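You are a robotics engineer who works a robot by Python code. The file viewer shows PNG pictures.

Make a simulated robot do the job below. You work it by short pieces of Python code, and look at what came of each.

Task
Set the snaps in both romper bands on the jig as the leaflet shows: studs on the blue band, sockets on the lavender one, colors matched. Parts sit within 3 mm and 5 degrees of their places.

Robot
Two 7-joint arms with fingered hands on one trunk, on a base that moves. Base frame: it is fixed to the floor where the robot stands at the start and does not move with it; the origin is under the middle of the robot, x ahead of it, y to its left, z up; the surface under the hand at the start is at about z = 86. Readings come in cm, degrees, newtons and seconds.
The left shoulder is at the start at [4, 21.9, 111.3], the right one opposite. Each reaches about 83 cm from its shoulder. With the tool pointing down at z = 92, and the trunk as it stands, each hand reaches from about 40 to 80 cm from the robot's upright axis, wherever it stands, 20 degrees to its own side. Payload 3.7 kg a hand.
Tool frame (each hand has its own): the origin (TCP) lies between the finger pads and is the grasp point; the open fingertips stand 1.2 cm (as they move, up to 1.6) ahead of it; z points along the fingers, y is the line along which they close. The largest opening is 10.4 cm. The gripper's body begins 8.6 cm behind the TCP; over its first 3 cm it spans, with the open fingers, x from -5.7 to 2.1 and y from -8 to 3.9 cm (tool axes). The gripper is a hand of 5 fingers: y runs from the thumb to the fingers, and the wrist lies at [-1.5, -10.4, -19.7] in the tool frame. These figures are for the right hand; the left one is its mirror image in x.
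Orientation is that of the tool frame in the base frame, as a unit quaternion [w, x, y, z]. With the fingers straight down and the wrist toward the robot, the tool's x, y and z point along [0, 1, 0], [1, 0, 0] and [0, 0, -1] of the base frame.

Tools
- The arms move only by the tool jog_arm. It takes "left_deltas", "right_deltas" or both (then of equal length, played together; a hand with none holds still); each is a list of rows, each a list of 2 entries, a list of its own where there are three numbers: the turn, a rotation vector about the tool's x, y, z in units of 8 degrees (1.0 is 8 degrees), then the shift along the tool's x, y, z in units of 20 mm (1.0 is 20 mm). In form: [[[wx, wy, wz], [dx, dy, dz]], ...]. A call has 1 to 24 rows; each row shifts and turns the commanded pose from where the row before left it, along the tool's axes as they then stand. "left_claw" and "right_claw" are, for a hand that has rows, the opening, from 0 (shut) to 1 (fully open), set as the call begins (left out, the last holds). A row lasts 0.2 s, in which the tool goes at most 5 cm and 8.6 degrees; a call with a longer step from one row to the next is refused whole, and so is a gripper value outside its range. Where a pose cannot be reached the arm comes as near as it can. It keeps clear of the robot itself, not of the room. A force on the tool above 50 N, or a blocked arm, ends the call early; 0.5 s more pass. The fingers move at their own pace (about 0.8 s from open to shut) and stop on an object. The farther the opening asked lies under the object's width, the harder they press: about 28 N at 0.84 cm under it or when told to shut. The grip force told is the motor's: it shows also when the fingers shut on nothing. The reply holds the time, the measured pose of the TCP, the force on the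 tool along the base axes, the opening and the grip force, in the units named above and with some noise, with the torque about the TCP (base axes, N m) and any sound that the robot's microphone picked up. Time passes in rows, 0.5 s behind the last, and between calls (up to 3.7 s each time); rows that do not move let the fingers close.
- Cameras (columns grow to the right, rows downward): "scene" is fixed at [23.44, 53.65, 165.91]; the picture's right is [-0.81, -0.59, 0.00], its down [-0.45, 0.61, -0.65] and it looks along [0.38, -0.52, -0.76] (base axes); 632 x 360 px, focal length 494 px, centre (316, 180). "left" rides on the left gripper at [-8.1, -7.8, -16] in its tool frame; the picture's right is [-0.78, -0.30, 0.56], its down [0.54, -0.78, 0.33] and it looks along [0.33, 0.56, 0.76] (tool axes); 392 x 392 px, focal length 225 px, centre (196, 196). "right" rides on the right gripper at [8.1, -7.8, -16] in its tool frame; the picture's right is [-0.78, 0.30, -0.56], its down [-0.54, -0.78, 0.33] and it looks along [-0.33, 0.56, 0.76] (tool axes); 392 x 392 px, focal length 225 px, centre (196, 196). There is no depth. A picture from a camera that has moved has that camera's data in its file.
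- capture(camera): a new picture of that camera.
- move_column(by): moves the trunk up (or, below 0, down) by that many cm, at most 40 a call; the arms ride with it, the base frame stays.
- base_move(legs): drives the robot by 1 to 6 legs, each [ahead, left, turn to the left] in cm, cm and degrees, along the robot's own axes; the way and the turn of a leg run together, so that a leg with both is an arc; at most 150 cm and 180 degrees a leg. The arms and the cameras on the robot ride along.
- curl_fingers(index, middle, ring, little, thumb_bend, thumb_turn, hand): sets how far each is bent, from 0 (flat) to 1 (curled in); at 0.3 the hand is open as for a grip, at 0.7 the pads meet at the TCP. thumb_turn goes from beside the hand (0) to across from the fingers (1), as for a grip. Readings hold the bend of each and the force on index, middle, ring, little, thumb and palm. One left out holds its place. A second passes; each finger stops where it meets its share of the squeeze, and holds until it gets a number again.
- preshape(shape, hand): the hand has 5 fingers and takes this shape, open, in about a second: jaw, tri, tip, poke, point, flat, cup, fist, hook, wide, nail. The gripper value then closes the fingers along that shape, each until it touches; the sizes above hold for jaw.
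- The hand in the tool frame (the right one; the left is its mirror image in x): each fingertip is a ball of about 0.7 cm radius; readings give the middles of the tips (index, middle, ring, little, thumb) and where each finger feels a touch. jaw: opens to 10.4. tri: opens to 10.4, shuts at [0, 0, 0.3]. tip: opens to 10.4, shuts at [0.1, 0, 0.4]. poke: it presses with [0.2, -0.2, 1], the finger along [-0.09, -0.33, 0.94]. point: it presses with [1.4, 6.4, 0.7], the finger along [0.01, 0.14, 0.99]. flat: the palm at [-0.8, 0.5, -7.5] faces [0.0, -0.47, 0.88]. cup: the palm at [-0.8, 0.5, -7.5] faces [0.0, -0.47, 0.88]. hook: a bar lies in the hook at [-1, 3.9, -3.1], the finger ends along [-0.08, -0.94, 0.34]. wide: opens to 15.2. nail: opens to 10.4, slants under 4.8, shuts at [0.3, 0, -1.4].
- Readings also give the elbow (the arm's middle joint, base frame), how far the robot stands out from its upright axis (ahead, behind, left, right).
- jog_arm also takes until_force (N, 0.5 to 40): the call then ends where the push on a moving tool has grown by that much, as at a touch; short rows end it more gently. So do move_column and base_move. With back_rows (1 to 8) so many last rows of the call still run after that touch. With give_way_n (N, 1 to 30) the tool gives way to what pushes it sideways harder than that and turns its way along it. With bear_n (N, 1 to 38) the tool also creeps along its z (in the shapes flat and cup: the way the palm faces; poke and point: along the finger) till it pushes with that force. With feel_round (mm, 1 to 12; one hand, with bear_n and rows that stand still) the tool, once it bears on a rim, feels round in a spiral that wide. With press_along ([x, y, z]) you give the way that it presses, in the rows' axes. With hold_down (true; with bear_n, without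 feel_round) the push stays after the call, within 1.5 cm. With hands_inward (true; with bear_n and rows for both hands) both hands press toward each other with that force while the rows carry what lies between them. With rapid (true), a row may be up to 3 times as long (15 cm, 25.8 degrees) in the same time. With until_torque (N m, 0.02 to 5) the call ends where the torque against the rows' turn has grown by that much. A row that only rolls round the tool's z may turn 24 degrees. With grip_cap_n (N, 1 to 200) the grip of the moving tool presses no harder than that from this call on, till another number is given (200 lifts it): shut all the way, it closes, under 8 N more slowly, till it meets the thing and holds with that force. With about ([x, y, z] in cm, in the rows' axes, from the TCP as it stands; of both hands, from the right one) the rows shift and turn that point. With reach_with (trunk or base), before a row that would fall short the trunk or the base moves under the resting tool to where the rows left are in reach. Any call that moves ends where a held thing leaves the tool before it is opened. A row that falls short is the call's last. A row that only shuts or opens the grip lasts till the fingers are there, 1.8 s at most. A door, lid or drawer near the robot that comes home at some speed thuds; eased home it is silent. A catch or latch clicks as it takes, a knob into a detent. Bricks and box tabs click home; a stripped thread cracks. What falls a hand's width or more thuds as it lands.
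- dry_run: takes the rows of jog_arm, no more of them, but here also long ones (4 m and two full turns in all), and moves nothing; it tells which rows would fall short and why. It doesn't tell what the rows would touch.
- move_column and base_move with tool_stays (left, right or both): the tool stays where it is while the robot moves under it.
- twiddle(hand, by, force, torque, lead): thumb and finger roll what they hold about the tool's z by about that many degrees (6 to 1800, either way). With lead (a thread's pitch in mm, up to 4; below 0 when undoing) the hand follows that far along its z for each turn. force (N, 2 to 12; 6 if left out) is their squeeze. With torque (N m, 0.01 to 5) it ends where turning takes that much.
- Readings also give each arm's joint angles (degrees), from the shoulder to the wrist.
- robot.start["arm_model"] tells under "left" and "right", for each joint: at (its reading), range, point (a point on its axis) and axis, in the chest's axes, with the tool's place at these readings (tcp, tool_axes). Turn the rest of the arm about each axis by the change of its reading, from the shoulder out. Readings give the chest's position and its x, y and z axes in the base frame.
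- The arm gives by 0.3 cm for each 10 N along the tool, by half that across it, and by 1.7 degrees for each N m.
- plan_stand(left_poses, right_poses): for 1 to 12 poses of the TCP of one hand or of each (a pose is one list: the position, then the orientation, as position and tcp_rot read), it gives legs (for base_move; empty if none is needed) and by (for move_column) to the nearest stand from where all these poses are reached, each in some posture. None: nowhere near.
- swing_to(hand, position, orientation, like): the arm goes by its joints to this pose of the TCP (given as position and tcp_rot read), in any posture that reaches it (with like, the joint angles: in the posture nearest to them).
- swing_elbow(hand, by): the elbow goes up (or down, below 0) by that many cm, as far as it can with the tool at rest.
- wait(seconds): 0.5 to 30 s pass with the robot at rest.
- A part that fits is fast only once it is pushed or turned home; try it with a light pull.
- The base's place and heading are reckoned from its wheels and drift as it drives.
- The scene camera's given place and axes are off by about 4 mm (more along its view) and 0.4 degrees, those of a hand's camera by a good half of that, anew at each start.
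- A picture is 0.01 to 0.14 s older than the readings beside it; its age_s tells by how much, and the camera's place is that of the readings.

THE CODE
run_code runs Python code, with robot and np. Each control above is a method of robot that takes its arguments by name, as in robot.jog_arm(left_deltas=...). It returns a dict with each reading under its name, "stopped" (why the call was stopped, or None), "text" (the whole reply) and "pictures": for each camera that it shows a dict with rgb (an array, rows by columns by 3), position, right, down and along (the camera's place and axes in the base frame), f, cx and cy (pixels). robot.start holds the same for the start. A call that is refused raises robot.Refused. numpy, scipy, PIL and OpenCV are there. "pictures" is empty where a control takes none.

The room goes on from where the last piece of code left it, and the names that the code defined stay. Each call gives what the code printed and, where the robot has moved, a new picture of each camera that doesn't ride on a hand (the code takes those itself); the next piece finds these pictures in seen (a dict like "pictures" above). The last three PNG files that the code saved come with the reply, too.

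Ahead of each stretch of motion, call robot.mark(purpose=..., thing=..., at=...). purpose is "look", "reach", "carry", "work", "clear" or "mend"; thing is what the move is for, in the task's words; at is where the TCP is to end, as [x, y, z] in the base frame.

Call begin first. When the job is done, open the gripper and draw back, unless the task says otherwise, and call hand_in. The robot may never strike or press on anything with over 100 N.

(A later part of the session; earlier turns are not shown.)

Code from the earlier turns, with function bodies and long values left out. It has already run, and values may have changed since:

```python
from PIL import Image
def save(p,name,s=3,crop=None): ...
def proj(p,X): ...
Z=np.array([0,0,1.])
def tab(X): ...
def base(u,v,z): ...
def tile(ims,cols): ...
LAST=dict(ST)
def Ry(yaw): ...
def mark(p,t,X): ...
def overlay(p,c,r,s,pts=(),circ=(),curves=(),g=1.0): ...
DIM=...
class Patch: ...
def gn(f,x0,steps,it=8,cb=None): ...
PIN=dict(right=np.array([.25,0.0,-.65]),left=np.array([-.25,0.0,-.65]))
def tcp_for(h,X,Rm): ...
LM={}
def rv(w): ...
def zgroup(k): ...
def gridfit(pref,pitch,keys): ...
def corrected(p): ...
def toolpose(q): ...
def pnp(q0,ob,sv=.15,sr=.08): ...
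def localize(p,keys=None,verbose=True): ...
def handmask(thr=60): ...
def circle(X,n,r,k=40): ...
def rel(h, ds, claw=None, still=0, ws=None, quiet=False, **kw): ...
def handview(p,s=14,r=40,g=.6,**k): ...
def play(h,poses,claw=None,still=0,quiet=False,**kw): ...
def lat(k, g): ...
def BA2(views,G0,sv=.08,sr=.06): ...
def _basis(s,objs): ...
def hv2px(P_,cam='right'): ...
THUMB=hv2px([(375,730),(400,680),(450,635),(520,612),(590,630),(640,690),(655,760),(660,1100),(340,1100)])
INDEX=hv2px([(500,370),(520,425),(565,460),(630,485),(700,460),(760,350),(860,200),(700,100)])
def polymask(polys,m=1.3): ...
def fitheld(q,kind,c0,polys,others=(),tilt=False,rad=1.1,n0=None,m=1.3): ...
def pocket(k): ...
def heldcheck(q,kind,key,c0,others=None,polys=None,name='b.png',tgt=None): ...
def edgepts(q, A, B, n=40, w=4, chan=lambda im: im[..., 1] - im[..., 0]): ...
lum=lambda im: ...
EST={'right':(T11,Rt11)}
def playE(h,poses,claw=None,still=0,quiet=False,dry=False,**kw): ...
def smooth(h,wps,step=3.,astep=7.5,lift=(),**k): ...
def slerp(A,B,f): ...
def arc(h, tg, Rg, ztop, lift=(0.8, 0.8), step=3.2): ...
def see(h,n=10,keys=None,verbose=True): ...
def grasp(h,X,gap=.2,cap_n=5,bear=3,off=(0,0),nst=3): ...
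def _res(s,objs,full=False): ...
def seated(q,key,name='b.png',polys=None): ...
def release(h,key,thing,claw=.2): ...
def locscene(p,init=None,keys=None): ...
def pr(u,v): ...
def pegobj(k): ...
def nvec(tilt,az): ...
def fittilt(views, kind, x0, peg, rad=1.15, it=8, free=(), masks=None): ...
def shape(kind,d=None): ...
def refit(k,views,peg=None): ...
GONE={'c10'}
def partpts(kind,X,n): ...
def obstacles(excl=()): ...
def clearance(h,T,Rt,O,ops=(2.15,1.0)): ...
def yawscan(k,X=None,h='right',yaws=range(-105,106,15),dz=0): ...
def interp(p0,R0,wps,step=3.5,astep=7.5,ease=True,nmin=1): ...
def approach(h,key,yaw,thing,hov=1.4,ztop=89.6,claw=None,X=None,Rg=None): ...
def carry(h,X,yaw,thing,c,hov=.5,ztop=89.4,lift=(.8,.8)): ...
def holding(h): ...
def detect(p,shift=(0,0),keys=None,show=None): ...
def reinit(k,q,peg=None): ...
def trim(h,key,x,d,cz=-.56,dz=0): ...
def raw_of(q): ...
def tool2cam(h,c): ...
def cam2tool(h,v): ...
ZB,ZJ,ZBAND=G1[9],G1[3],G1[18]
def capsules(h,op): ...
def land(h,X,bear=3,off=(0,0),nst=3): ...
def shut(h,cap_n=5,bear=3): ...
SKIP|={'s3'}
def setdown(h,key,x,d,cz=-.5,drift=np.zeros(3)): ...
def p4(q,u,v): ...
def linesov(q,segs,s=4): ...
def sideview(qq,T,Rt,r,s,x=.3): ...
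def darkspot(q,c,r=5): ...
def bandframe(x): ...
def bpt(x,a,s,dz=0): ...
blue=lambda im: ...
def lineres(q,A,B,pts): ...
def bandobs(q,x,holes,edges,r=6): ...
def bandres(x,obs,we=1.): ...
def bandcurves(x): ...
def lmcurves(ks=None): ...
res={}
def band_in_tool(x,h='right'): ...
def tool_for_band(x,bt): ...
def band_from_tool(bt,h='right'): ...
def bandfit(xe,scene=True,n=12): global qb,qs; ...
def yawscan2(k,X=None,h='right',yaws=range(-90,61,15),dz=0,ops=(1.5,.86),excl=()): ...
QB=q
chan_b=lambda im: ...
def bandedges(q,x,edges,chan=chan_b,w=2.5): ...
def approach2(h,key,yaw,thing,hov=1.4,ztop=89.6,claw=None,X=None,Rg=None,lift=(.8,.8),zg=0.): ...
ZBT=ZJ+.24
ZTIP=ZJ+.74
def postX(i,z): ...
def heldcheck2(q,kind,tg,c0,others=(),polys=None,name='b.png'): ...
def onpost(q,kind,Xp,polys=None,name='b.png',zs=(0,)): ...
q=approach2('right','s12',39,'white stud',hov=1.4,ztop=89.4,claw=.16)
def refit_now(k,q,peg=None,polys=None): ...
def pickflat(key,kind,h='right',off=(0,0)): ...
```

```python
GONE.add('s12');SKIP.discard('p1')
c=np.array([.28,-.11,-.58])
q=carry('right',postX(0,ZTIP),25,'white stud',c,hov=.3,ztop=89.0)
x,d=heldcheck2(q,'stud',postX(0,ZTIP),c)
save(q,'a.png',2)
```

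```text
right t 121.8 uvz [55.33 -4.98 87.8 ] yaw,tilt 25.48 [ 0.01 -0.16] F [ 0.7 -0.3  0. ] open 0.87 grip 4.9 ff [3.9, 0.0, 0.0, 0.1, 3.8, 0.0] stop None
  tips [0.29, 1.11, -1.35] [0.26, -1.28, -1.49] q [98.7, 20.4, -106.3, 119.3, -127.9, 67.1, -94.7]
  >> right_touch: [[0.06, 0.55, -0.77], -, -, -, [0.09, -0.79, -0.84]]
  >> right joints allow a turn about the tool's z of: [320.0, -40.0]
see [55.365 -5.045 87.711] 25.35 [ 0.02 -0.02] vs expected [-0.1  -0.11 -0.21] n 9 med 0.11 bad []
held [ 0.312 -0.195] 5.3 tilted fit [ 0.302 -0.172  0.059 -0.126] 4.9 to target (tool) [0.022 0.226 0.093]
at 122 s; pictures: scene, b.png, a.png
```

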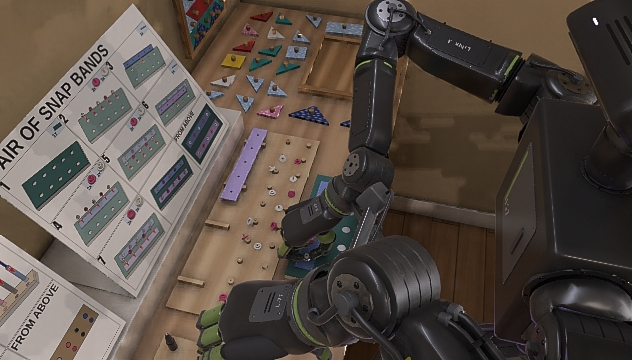

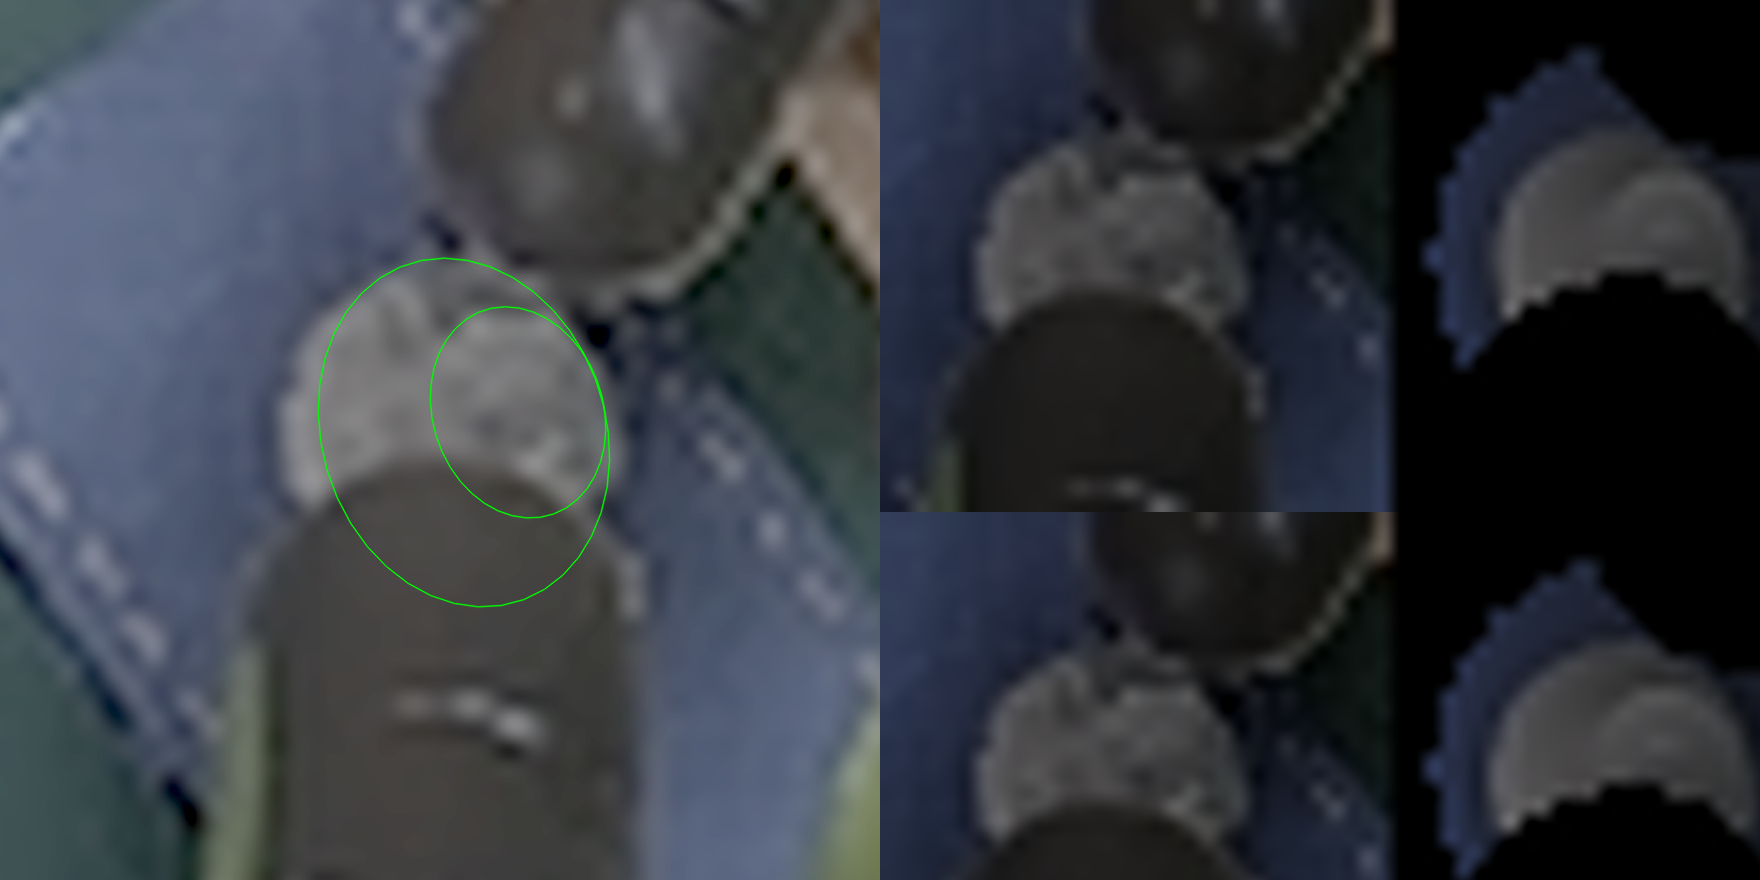

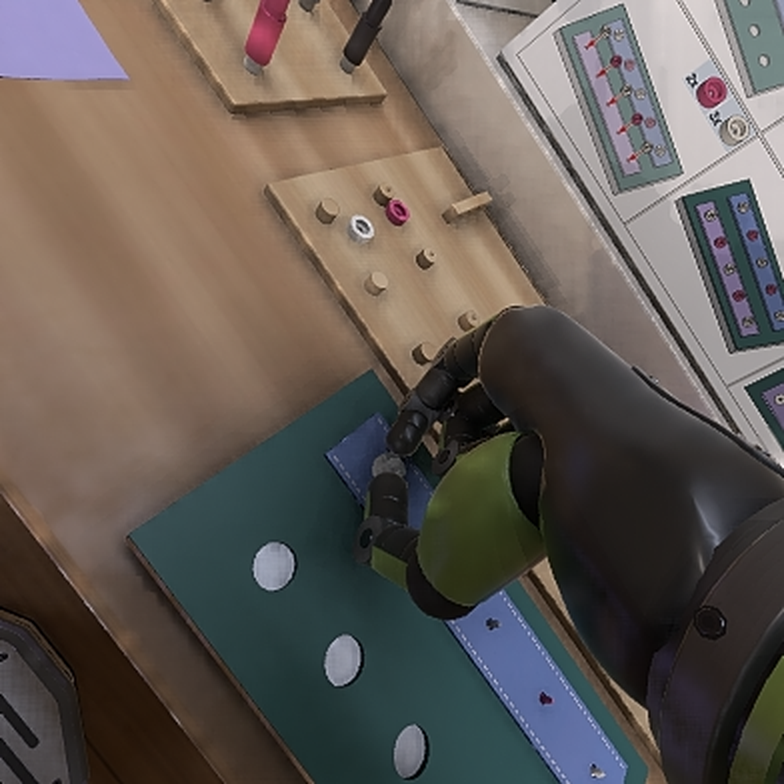

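```python
rel('right',[(d[0],d[1]*.85,0)],still=1)
q=see('right');x,d=heldcheck2(q,'stud',postX(0,ZTIP),(*x,-.58))
```

```text
right t 122.2 uvz [55.67 -4.93 87.75] yaw,tilt 25.48 [ 0.01 -0.16] F [-0.3  0.6 -0.3] open 0.87 grip 5.3 ff [3.9, 0.0, 0.1, 0.0, 3.8, 0.1] stop None
  tips [0.29, 1.11, -1.35] [0.26, -1.28, -1.49] q [98.7, 20.2, -106.2, 118.8, -127.6, 66.8, -95.0]
  >> right_touch: [[-0.06, 0.53, -0.83], -, -, -, [0.04, -0.78, -0.86]]
  >> right joints allow a turn about the tool's z of: [320.0, -40.0]
see [55.557 -4.973 87.776] 25.52 [-0.05 -0.27] vs expected [0.19 0.07 0.07] n 9 med 0.1 bad ['N0']
held [ 0.315 -0.212] 5.3 tilted fit [ 0.296 -0.174  0.082 -0.128] 5.0 to target (tool) [0.035 0.039 0.158]
at 122 s; pictures: scene, b.png
```

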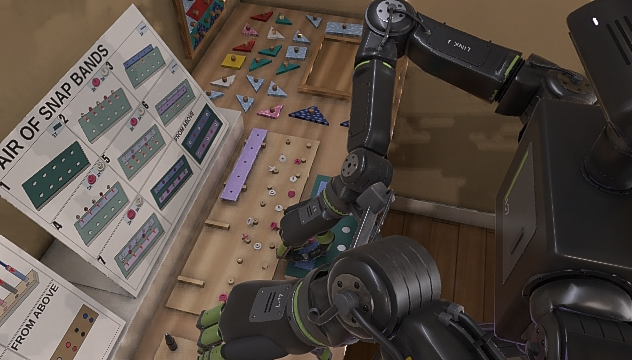

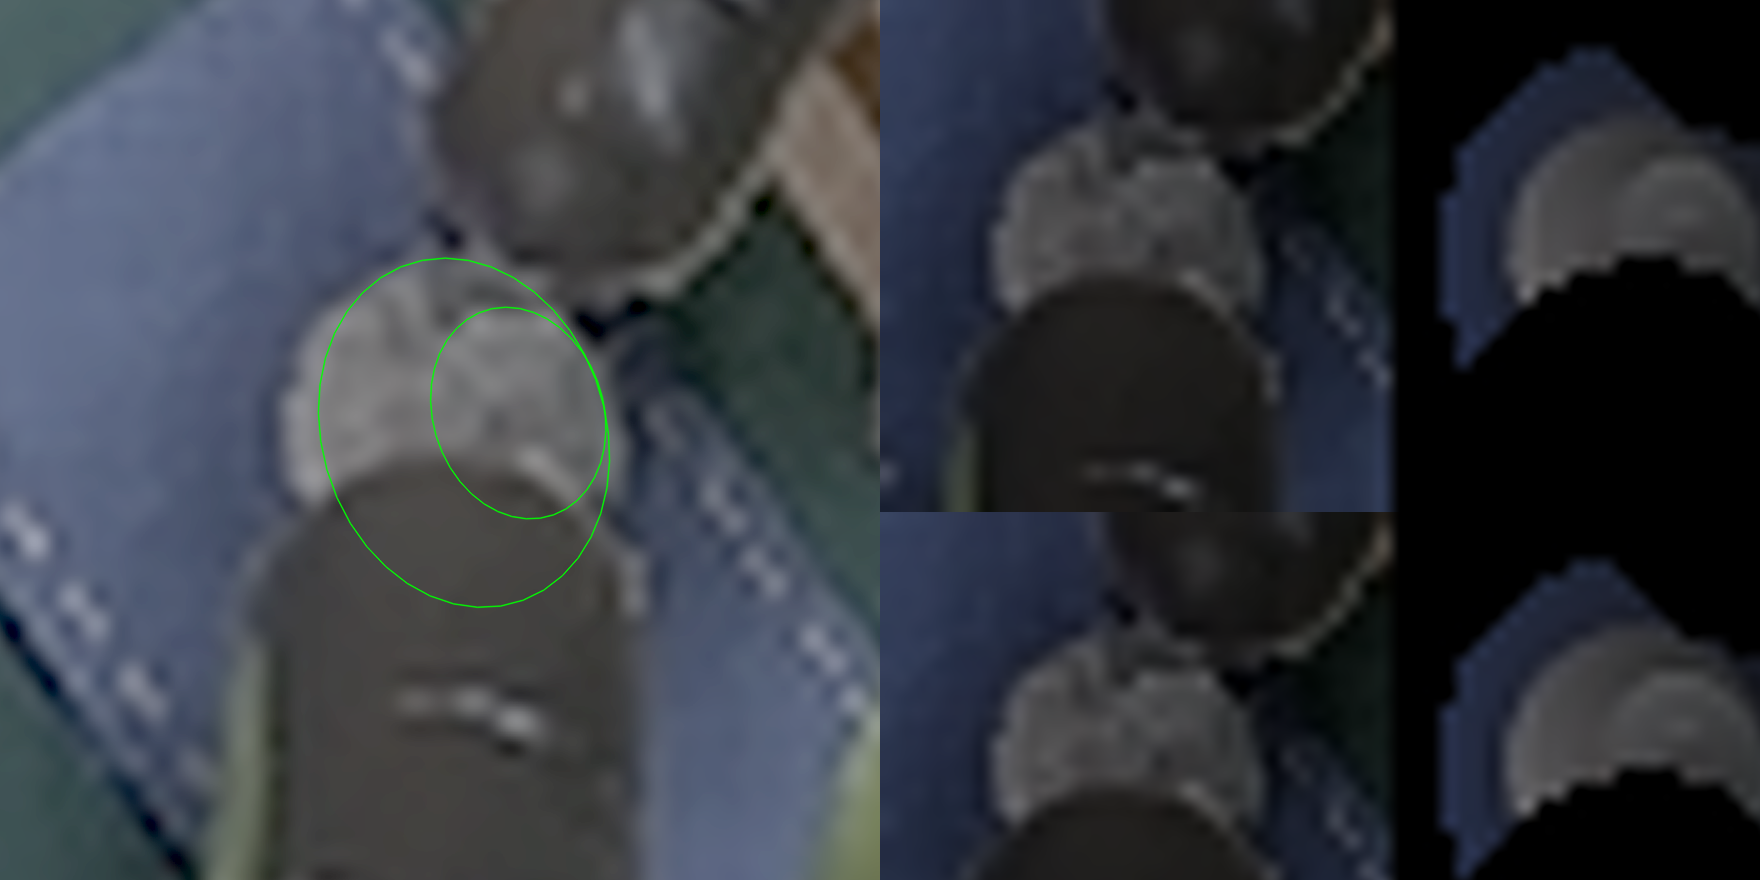

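```python
def heard(): return [l for l in LAST['text'].split('\n') if l.startswith('heard')]
def meanF(h='right'): return tab(np.array(LAST.get(h+'_mean force',[0,0,0]))).round(2)
def thread(kind,Xb,x,cz,d,thing,h='right',press=6,polys=None,nst=4):
    rel(h,[(d[0],d[1],max(d[2]-.1,0))],still=nst,bear_n=2);print(meanF(h))
    q=see(h);T,Rt=EST[h];gap=T[2]-cz-Xb[2];print('bottom over band',round(gap,3))
    if gap>.3 and not heard():
        return heldcheck2(q,kind,Xb,(*x,cz),polys=polys)
    if not heard():
        mark('work',thing,T-Z*gap);rel(h,[],still=5,bear_n=press);print(meanF(h))
        q=see(h);T,Rt=EST[h];print('bottom over band',round(T[2]-cz-Xb[2],3),heard())
    Image.fromarray(handview(q,s=20,r=22)).save('b.png')
    return x,None
x,d=thread('stud',postX(0,ZBT),x,-.58,d*[.7,.4,1],'white stud')
```

```text
right t 123.5 uvz [55.53 -4.8  87.38] yaw,tilt 25.48 [ 0.01 -0.16] F [ 0.6 -0.8 -0.4] open 0.87 grip 4.5 ff [3.9, 0.0, 0.0, 0.0, 3.9, 0.0] stop None
  tips [0.29, 1.11, -1.35] [0.26, -1.28, -1.49] q [98.2, 19.9, -106.5, 118.6, -128.3, 66.7, -94.7]
  >> right_touch: [[-0.02, 0.5, -0.76], -, -, -, [0.07, -0.8, -0.81]]
  >> right joints allow a turn about the tool's z of: [300.0, -40.0]
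[0.02 0.14 0.08]
see [55.549 -4.848 87.254] 25.39 [ 0.01 -0.09] vs expected [-0.01  0.12 -0.52] n 9 med 0.08 bad []
bottom over band 0.136
right t 124.8 uvz [55.61 -4.77 87.24] yaw,tilt 24.87 [0.16 0.  ] F [-1.2 -1.   6. ] open 0.89 grip 4.6 ff [6.5, 0.0, 0.0, 0.0, 7.8, 0.0] stop None
  tips [0.28, 1.02, -1.38] [0.36, -1.36, -1.54] q [97.9, 19.9, -106.6, 118.5, -128.9, 66.9, -94.2]
  >> right_touch: [[0.05, 0.53, -0.77], -, -, -, [0.23, -0.77, -0.83]]
  >> right joints allow a turn about the tool's z of: [300.0, -40.0]
  >> heard: snap
[-0.66 -0.48  4.87]
see [55.594 -4.888 87.165] 24.96 [0.17 0.06] vs expected [ 0.04 -0.04 -0.09] n 8 med 0.09 bad []
bottom over band 0.047 ['heard: snap']
at 125 s; pictures: scene, b.png
```

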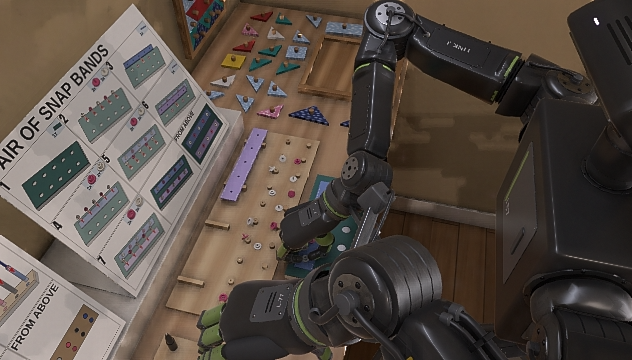

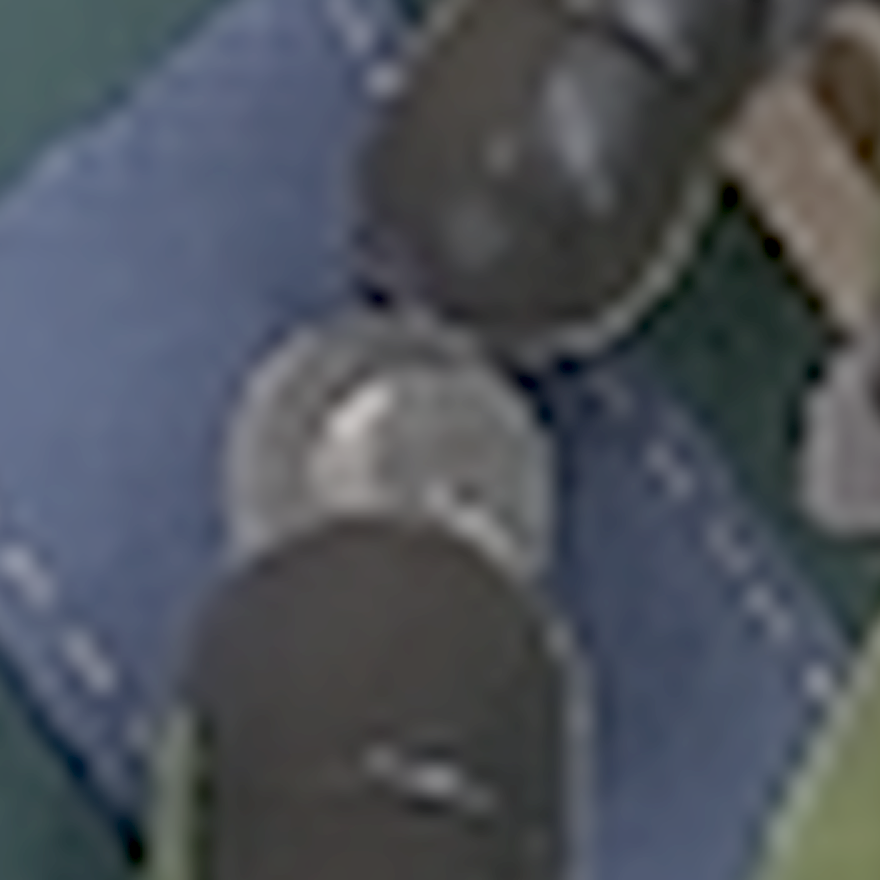

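```python
def letgo(thing,h='right',claw=.16):
    mark('clear',thing,EST[h][0]+Z*.6);rel(h,[(0,0,-.12),(0,0,-.15),(0,0,-.45)],claw=claw,quiet=True);T,Rt=EST[h];EST[h]=(T+Z*.57,Rt)
yawscan2('s14',ops=(1.7,.9),yaws=range(44,60,2))
X=base(*LM['s14'][1])
for y in(50,-82):
    print(y,playE('right',arc('right',tcp_for('right',X,Ry(y)),Ry(y),89.4),dry=True))
```

```text
s14  44:0.14(p3) 46:0.22 48:0.29 50:0.36 52:0.30 54:0.26 56:0.22 58:0.19(k16)
50 every row is in reach
right fingertips at the last pose, as now bent (base frame): [[62.7, 19.7, 87.3], [63.3, 18.1, 91.6], [64.8, 17.4, 92.3], [65.8, 16.9, 92.8], [61.9, 17.4, 87.4]]
-82 every row is in reach
right fingertips at the last pose, as now bent (base frame): [[62.9, 17.6, 87.3], [61.3, 18.2, 91.6], [59.7, 17.5, 92.3], [58.7, 17.1, 92.8], [61.7, 19.7, 87.4]]
at 125 s; pictures: scene
```

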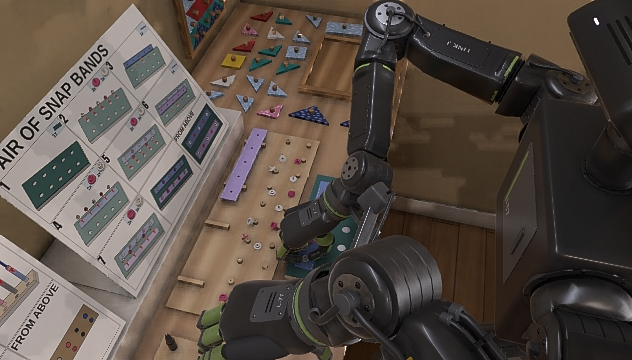

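```python
letgo('white stud')
q=approach2('right','s14',51,'white stud',hov=1.5,ztop=89.4,claw=.155,lift=(.8,))
xx=refit_now('s14',q)
```

```text
right t 128.1 uvz [65.06 -5.85 87.49] yaw,tilt 51.28 [-0.06 -0.1 ] F [0.1 0.7 1.1] open 1.75 grip 0.1 ff [0.0, 0.0, 0.0, 0.1, 0.0, 0.0] stop None
  tips [0.26, 1.55, -1.41] [0.22, -1.64, -1.51] q [96.7, 23.7, -106.2, 94.7, -101.0, 41.7, -153.1]
  >> right joints allow a turn about the tool's z of: [160.0, -10.0]
see [65.124 -5.851 87.476] 51.29 [-0.12 -0.13] vs expected [-0.02  0.06 -0.14] n 12 med 0.09 bad []
part in tool [ 0.22 -0.17  0.86]
s14 [64.84 -5.85] now [64.86 -5.81] 5.9
at 128 s; pictures: scene, a.png
```

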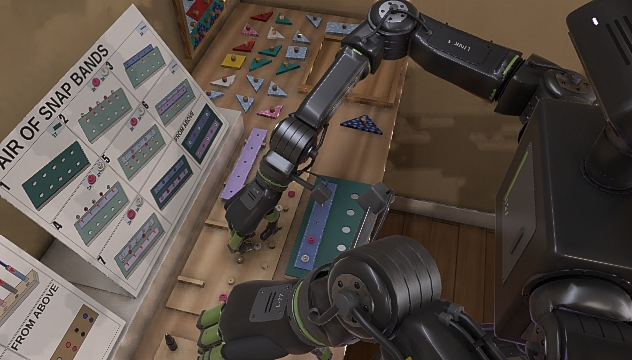

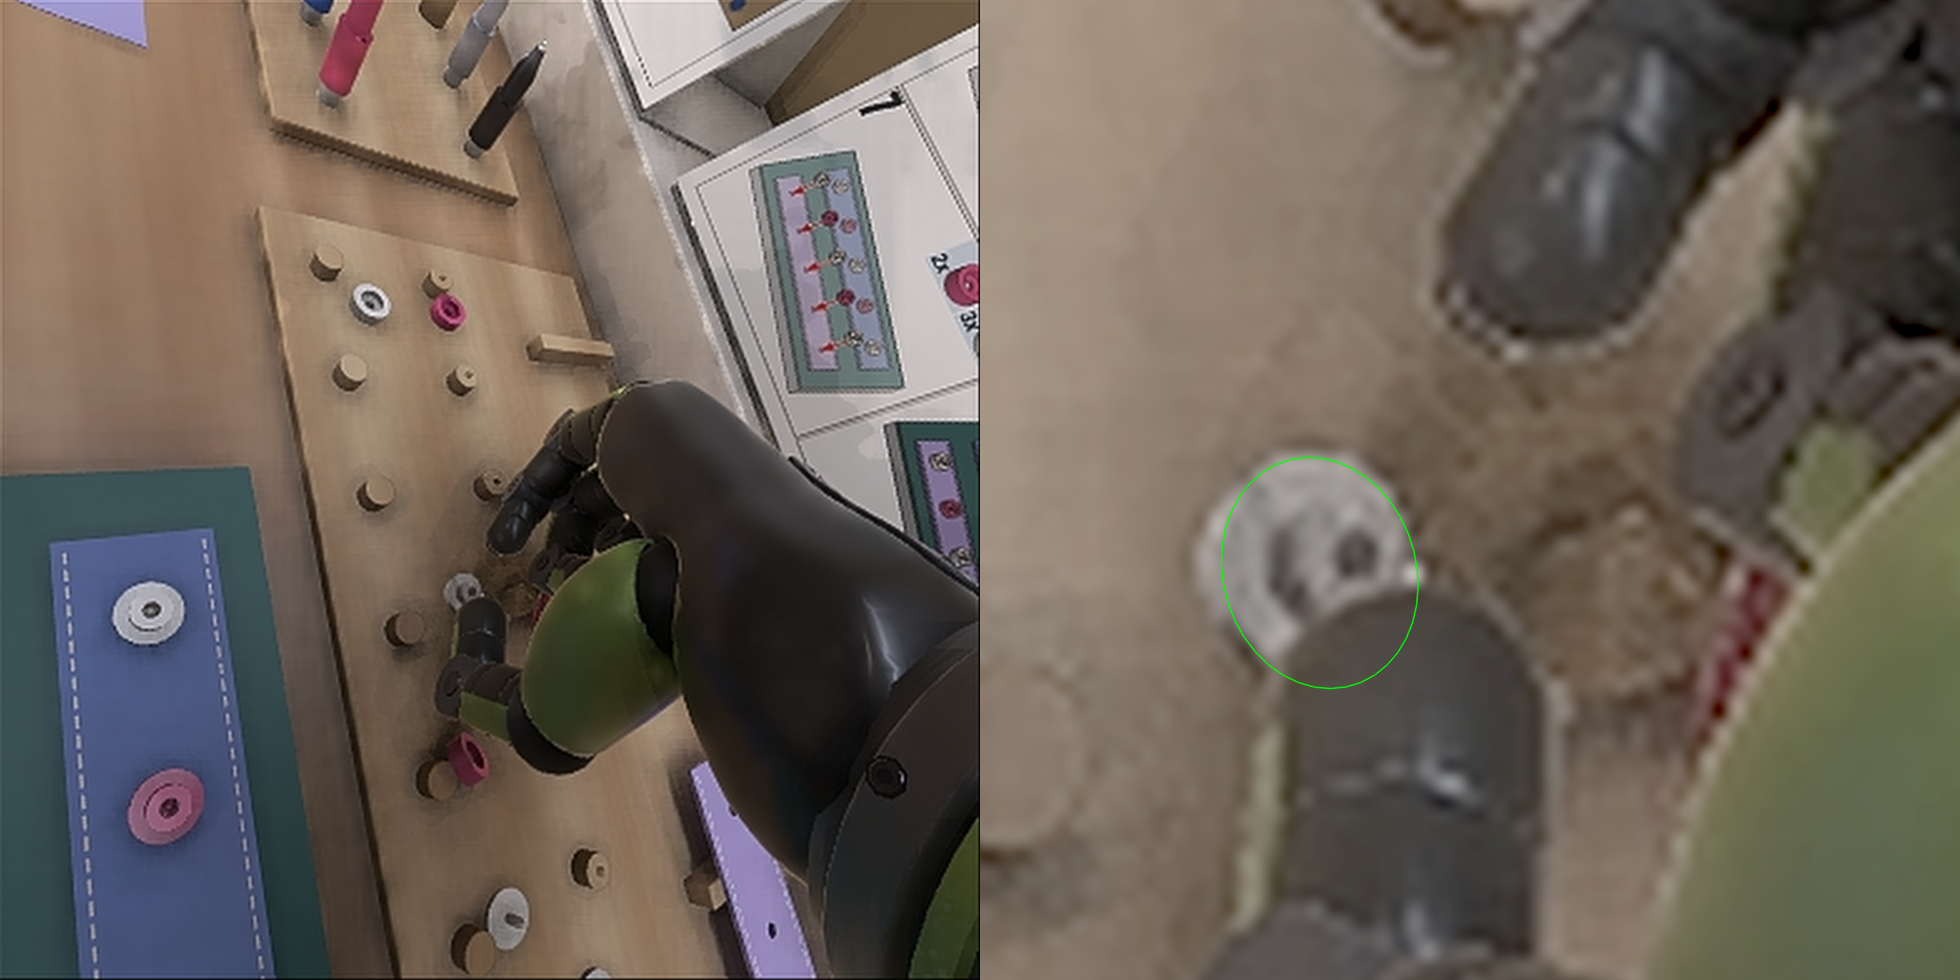

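```python
QS2=q
LM['s14'][1][:2]=(LM['s14'][1][:2]+xx)/2
def pickflat(key,kind,h='right',off=(0,0)):
    X=base(*LM[key][1]);q,c=land(h,X,off=off)
    ff=LAST[h+'_finger forces']
    if ff[0]+ff[4]<1.2 or c[2]>-.45 or np.hypot(c[0]-PIN[h][0],c[1]-PIN[h][1])>.2: print('check landing');return None
    q=shut(h);T,Rt=EST[h];cz=T[2]-ZB
    x,e,v=fitheld(q,kind,(c[0],-.1,cz),[THUMB,INDEX]);print('holding',holding(h),x.round(3),round(cz,3),round(e,1))
    Image.fromarray(handview(q,s=16,r=22)).save('c.png')
    return np.array([*x,cz+.02]) if holding(h) else None
c=pickflat('s14','stud')
if c is not None:
    GONE.add('s14');c[2]=-.58
    q=carry('right',postX(2,ZTIP),25,'white stud',c,hov=.4,ztop=89.2)
    x,d=heldcheck2(q,'stud',postX(2,ZTIP),c)
```

```text
right t 129.5 uvz [65.11 -5.96 86.21] yaw,tilt 51.16 [0. 0.] F [-0.4 -0.   2.2] open 1.73 grip 0.0 ff [1.9, 0.0, 0.0, 0.1, 0.1, 0.0] stop None
  tips [0.27, 1.49, -1.41] [0.22, -1.64, -1.51] q [95.1, 23.5, -106.9, 94.2, -103.1, 40.5, -152.4]
  >> right_touch: [[0.53, 1.68, -0.7], -, -, -, -]
  >> right joints allow a turn about the tool's z of: [160.0, -10.0]
see [65.182 -5.904 86.011] 51.11 [-0.04 -0.05] vs expected [ 0.04 -0.01 -0.1 ] n 9 med 0.12 bad []
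part in tool [ 0.31 -0.15 -0.6 ]
right t 131.4 uvz [65.09 -5.87 86.11] yaw,tilt 51.16 [0. 0.] F [1.2 0.9 2.9] open 0.86 grip 4.6 ff [6.6, 0.0, 0.0, 0.0, 3.9, 0.1] stop None
  tips [0.35, 1.14, -1.32] [0.32, -1.26, -1.5] q [95.2, 23.5, -106.9, 94.3, -103.1, 40.5, -152.4]
  >> right_touch: [[0.23, 0.89, -0.77], -, -, -, [0.0, -0.76, -0.84]]
  >> right joints allow a turn about the tool's z of: [160.0, -10.0]
see [65.135 -5.825 86.033] 51.24 [-0.14  0.02] vs expected [-0.05  0.08  0.02] n 9 med 0.13 bad []
holding True [ 0.354 -0.15 ] -0.58 4.8
right t 133.4 uvz [ 55.48 -13.52  87.93] yaw,tilt 24.87 [ 0.   -0.16] F [-0.4 -0.2  0.5] open 0.81 grip 5.5 ff [3.5, 0.0, 0.0, 0.1, 3.4, 0.0] stop None
  tips [0.35, 0.97, -1.38] [0.31, -1.38, -1.39] q [99.0, 37.4, -107.4, 127.7, -128.9, 63.8, -102.5]
  >> right_touch: [[-0.02, 0.45, -0.76], -, -, -, [0.02, -0.81, -0.81]]
  >> right joints allow a turn about the tool's z of: [310.0, -40.0]
see [ 55.434 -13.556  87.936] 24.92 [ 0.04 -0.24] vs expected [-0.07 -0.13 -0.08] n 14 med 0.12 bad []
held [ 0.4   -0.185] 5.2 tilted fit [ 0.375 -0.177  0.072 -0.039] 5.2 to target (tool) [0.039 0.154 0.317]
at 133 s; pictures: scene, a.png, c.png, b.png
```

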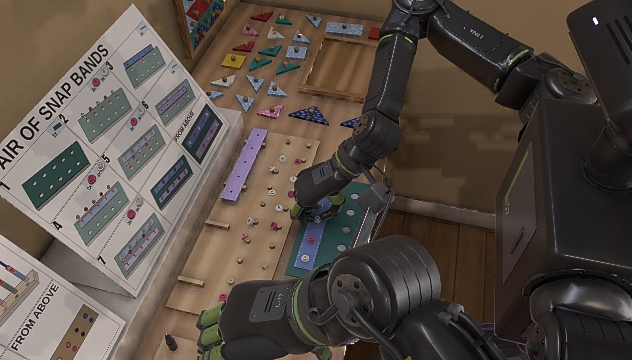

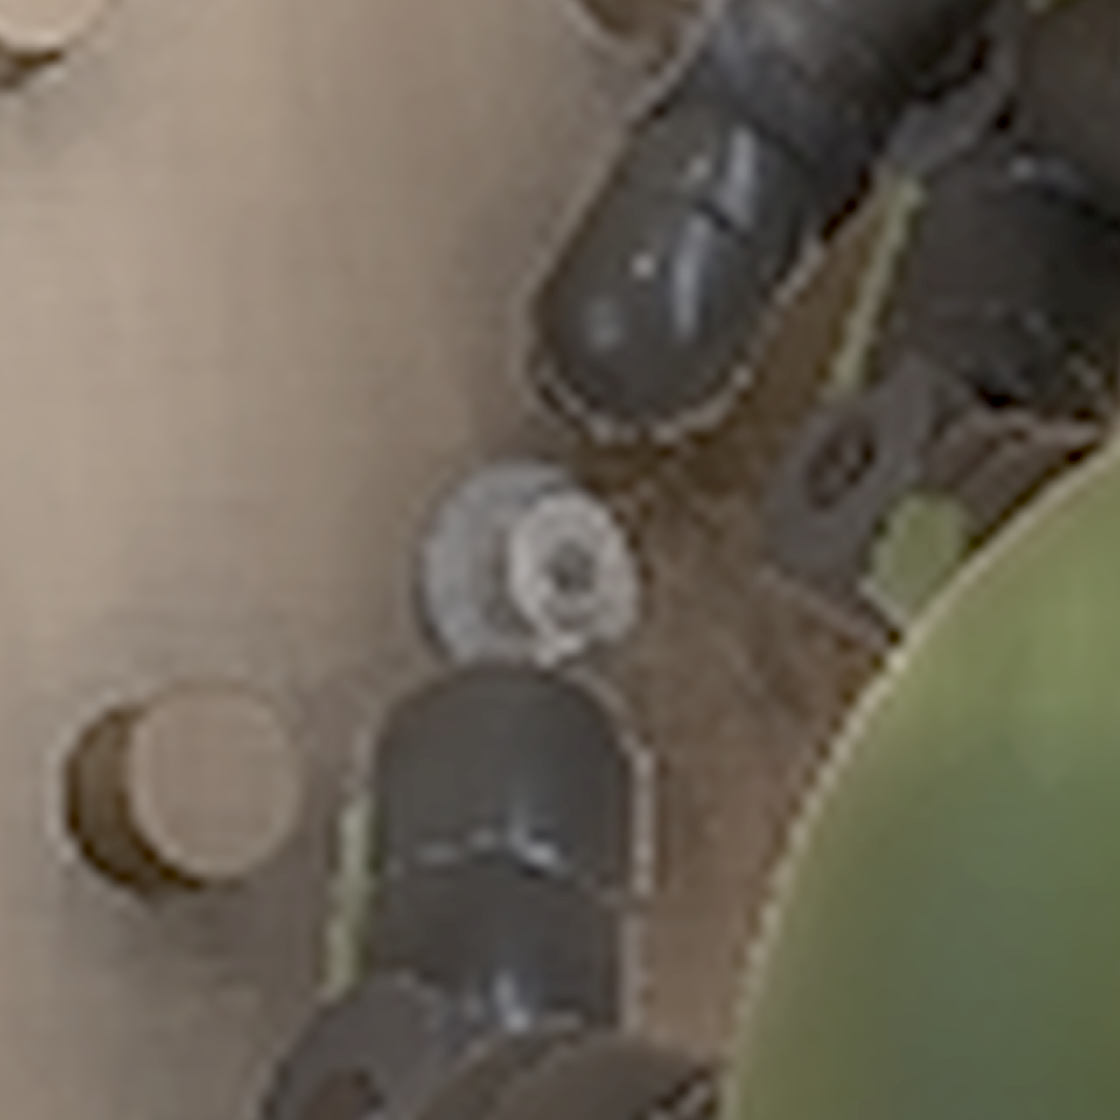

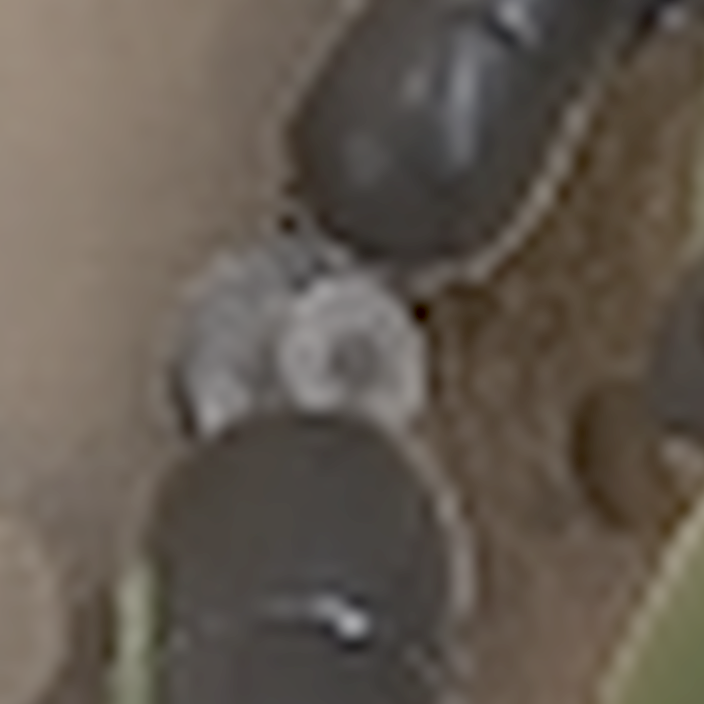

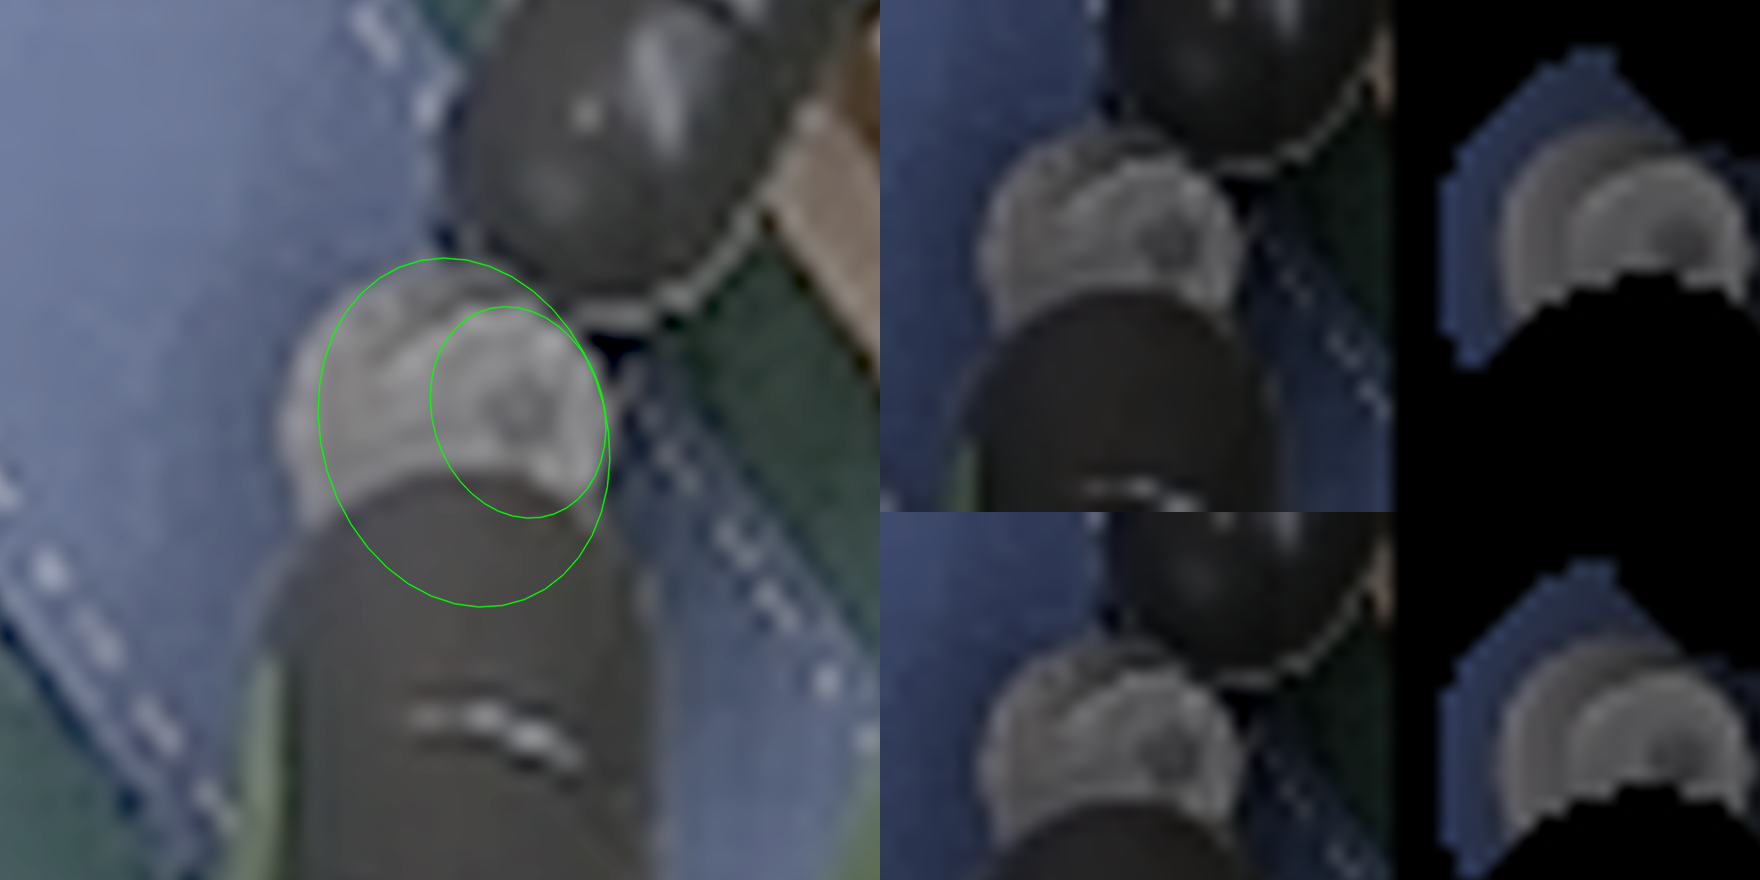

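```python
x,d=thread('stud',postX(2,ZBT),x,-.58,np.array([0.0,.1,.2]),'white stud',nst=5)
```

```text
right t 135.0 uvz [ 55.46 -13.56  87.44] yaw,tilt 25.12 [-0.15 -0.33] F [ 0.4 -0.1  0.2] open 0.81 grip 5.3 ff [3.5, 0.1, 0.0, 0.1, 3.5, 0.0] stop None
  tips [0.35, 0.97, -1.38] [0.31, -1.38, -1.39] q [98.1, 37.2, -107.8, 127.3, -129.9, 63.5, -102.4]
  >> right_touch: [[0.09, 0.49, -0.81], -, -, -, [0.01, -0.83, -0.7]]
  >> right joints allow a turn about the tool's z of: [310.0, -40.0]
[-0.04  0.1  -0.01]
see [ 55.519 -13.505  87.292] 25.05 [-0.08 -0.21] vs expected [ 0.08  0.05 -0.64] n 14 med 0.08 bad []
bottom over band 0.174
right t 136.2 uvz [ 55.45 -13.46  87.18] yaw,tilt 25.12 [ 0.25 -0.07] F [-0.4 -0.9  5.1] open 0.91 grip 5.0 ff [6.2, 0.1, 0.0, 0.0, 6.4, 0.0] stop None
  tips [0.35, 0.97, -1.38] [0.27, -1.29, -1.61] q [97.8, 37.2, -107.9, 127.1, -130.5, 63.3, -102.3]
  >> right_touch: [[0.13, 0.55, -0.8], -, -, -, [0.4, -0.82, -0.88]]
  >> right joints allow a turn about the tool's z of: [310.0, -40.0]
  >> heard: snap
[-0.11 -0.61  4.42]
see [ 55.553 -13.458  87.164] 25.09 [ 0.17 -0.11] vs expected [ 0.03  0.05 -0.13] n 14 med 0.12 bad []
bottom over band 0.047 ['heard: snap']
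at 136 s; pictures: scene, b.png
```

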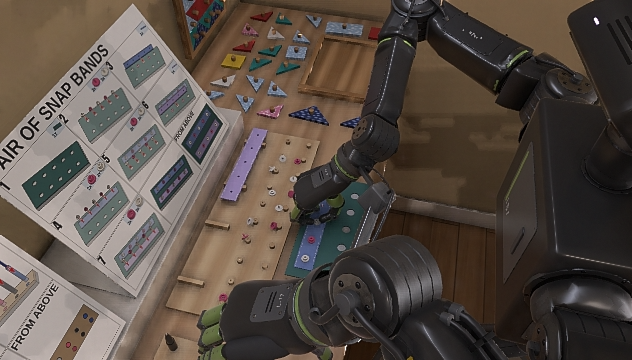

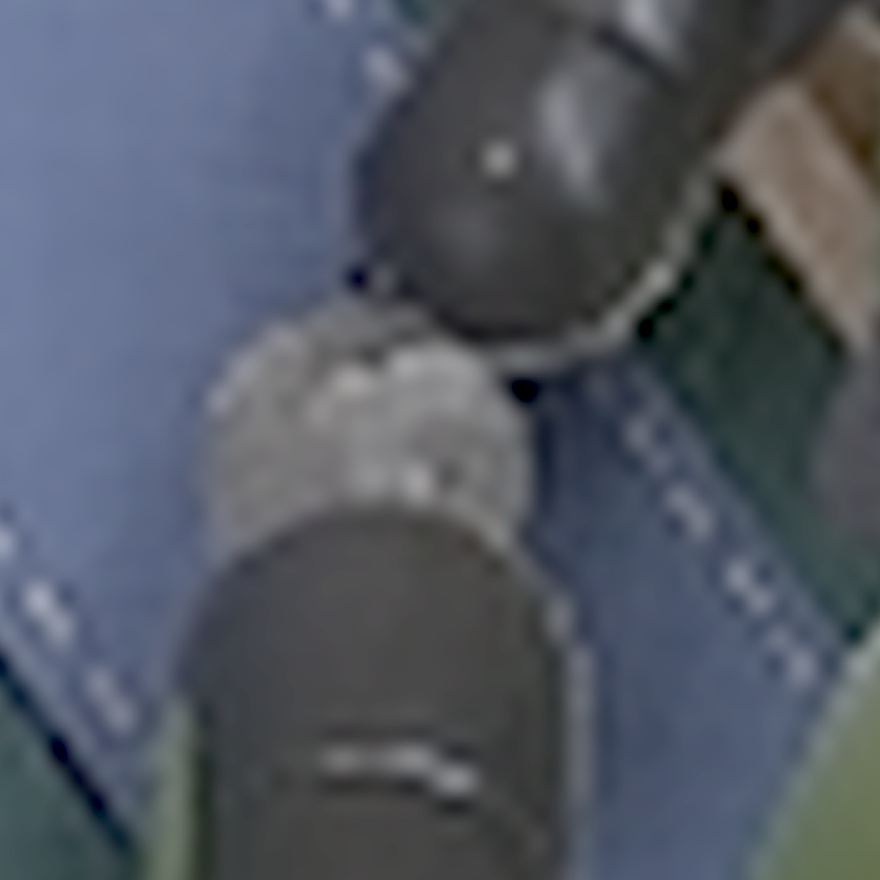

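```python
refit('s7',[QS2,res[37][0],res[41][0],QB],peg='q6')
yawscan2('s7',ops=(1.7,.9),yaws=range(30,54,2))
X=base(*LM['s7'][1])
print(playE('right',arc('right',tcp_for('right',X,Ry(42)),Ry(42),89.4),dry=True))
```

```text
s7 [ 65.99 -18.83] [ 65.99 -18.86] 6.1 2
s7   30:0.09(p6) 32:0.18(p6) 34:0.27 36:0.37 38:0.48 40:0.58 42:0.55 44:0.52 46:0.49 48:0.45 50:0.42 52:0.38
every row is in reach
right fingertips at the last pose, as now bent (base frame): [[68.7, 7.8, 87.3], [69.2, 6.2, 91.6], [70.5, 5.2, 92.3], [71.4, 4.7, 92.9], [67.7, 5.8, 87.5]]
at 136 s; pictures: scene
```

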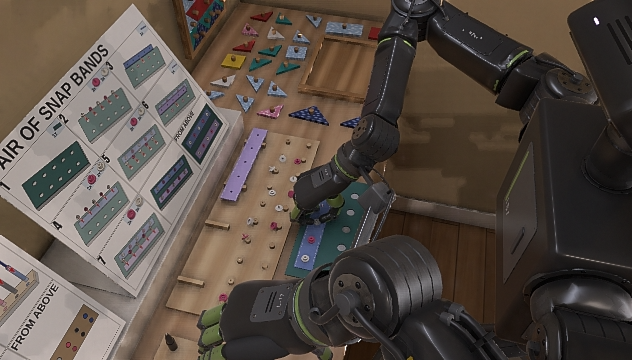

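```python
letgo('white stud')
q=approach2('right','s7',39,'white stud',hov=1.5,ztop=89.5,claw=.155,lift=(.8,))
xx=refit_now('s7',q,'q6')
```

```text
right t 139.4 uvz [ 66.06 -19.11  87.58] yaw,tilt 38.64 [0. 0.] F [-0.6 -0.3  0.4] open 1.69 grip 0.2 ff [0.0, 0.0, 0.0, 0.0, 0.1, 0.1] stop None
  tips [0.29, 1.51, -1.3] [0.22, -1.55, -1.4] q [98.2, 42.8, -108.5, 103.1, -104.9, 42.2, -150.2]
  >> right joints allow a turn about the tool's z of: [350.0, -10.0]
see [ 66.233 -19.071  87.441] 38.72 [-0.03  0.1 ] vs expected [-0.04 -0.09 -0.17] n 10 med 0.11 bad []
part in tool [ 0.32 -0.05  0.83]
s7 [ 65.99 -18.86] now [ 65.98 -18.82] 5.4
at 139 s; pictures: scene, a.png
```

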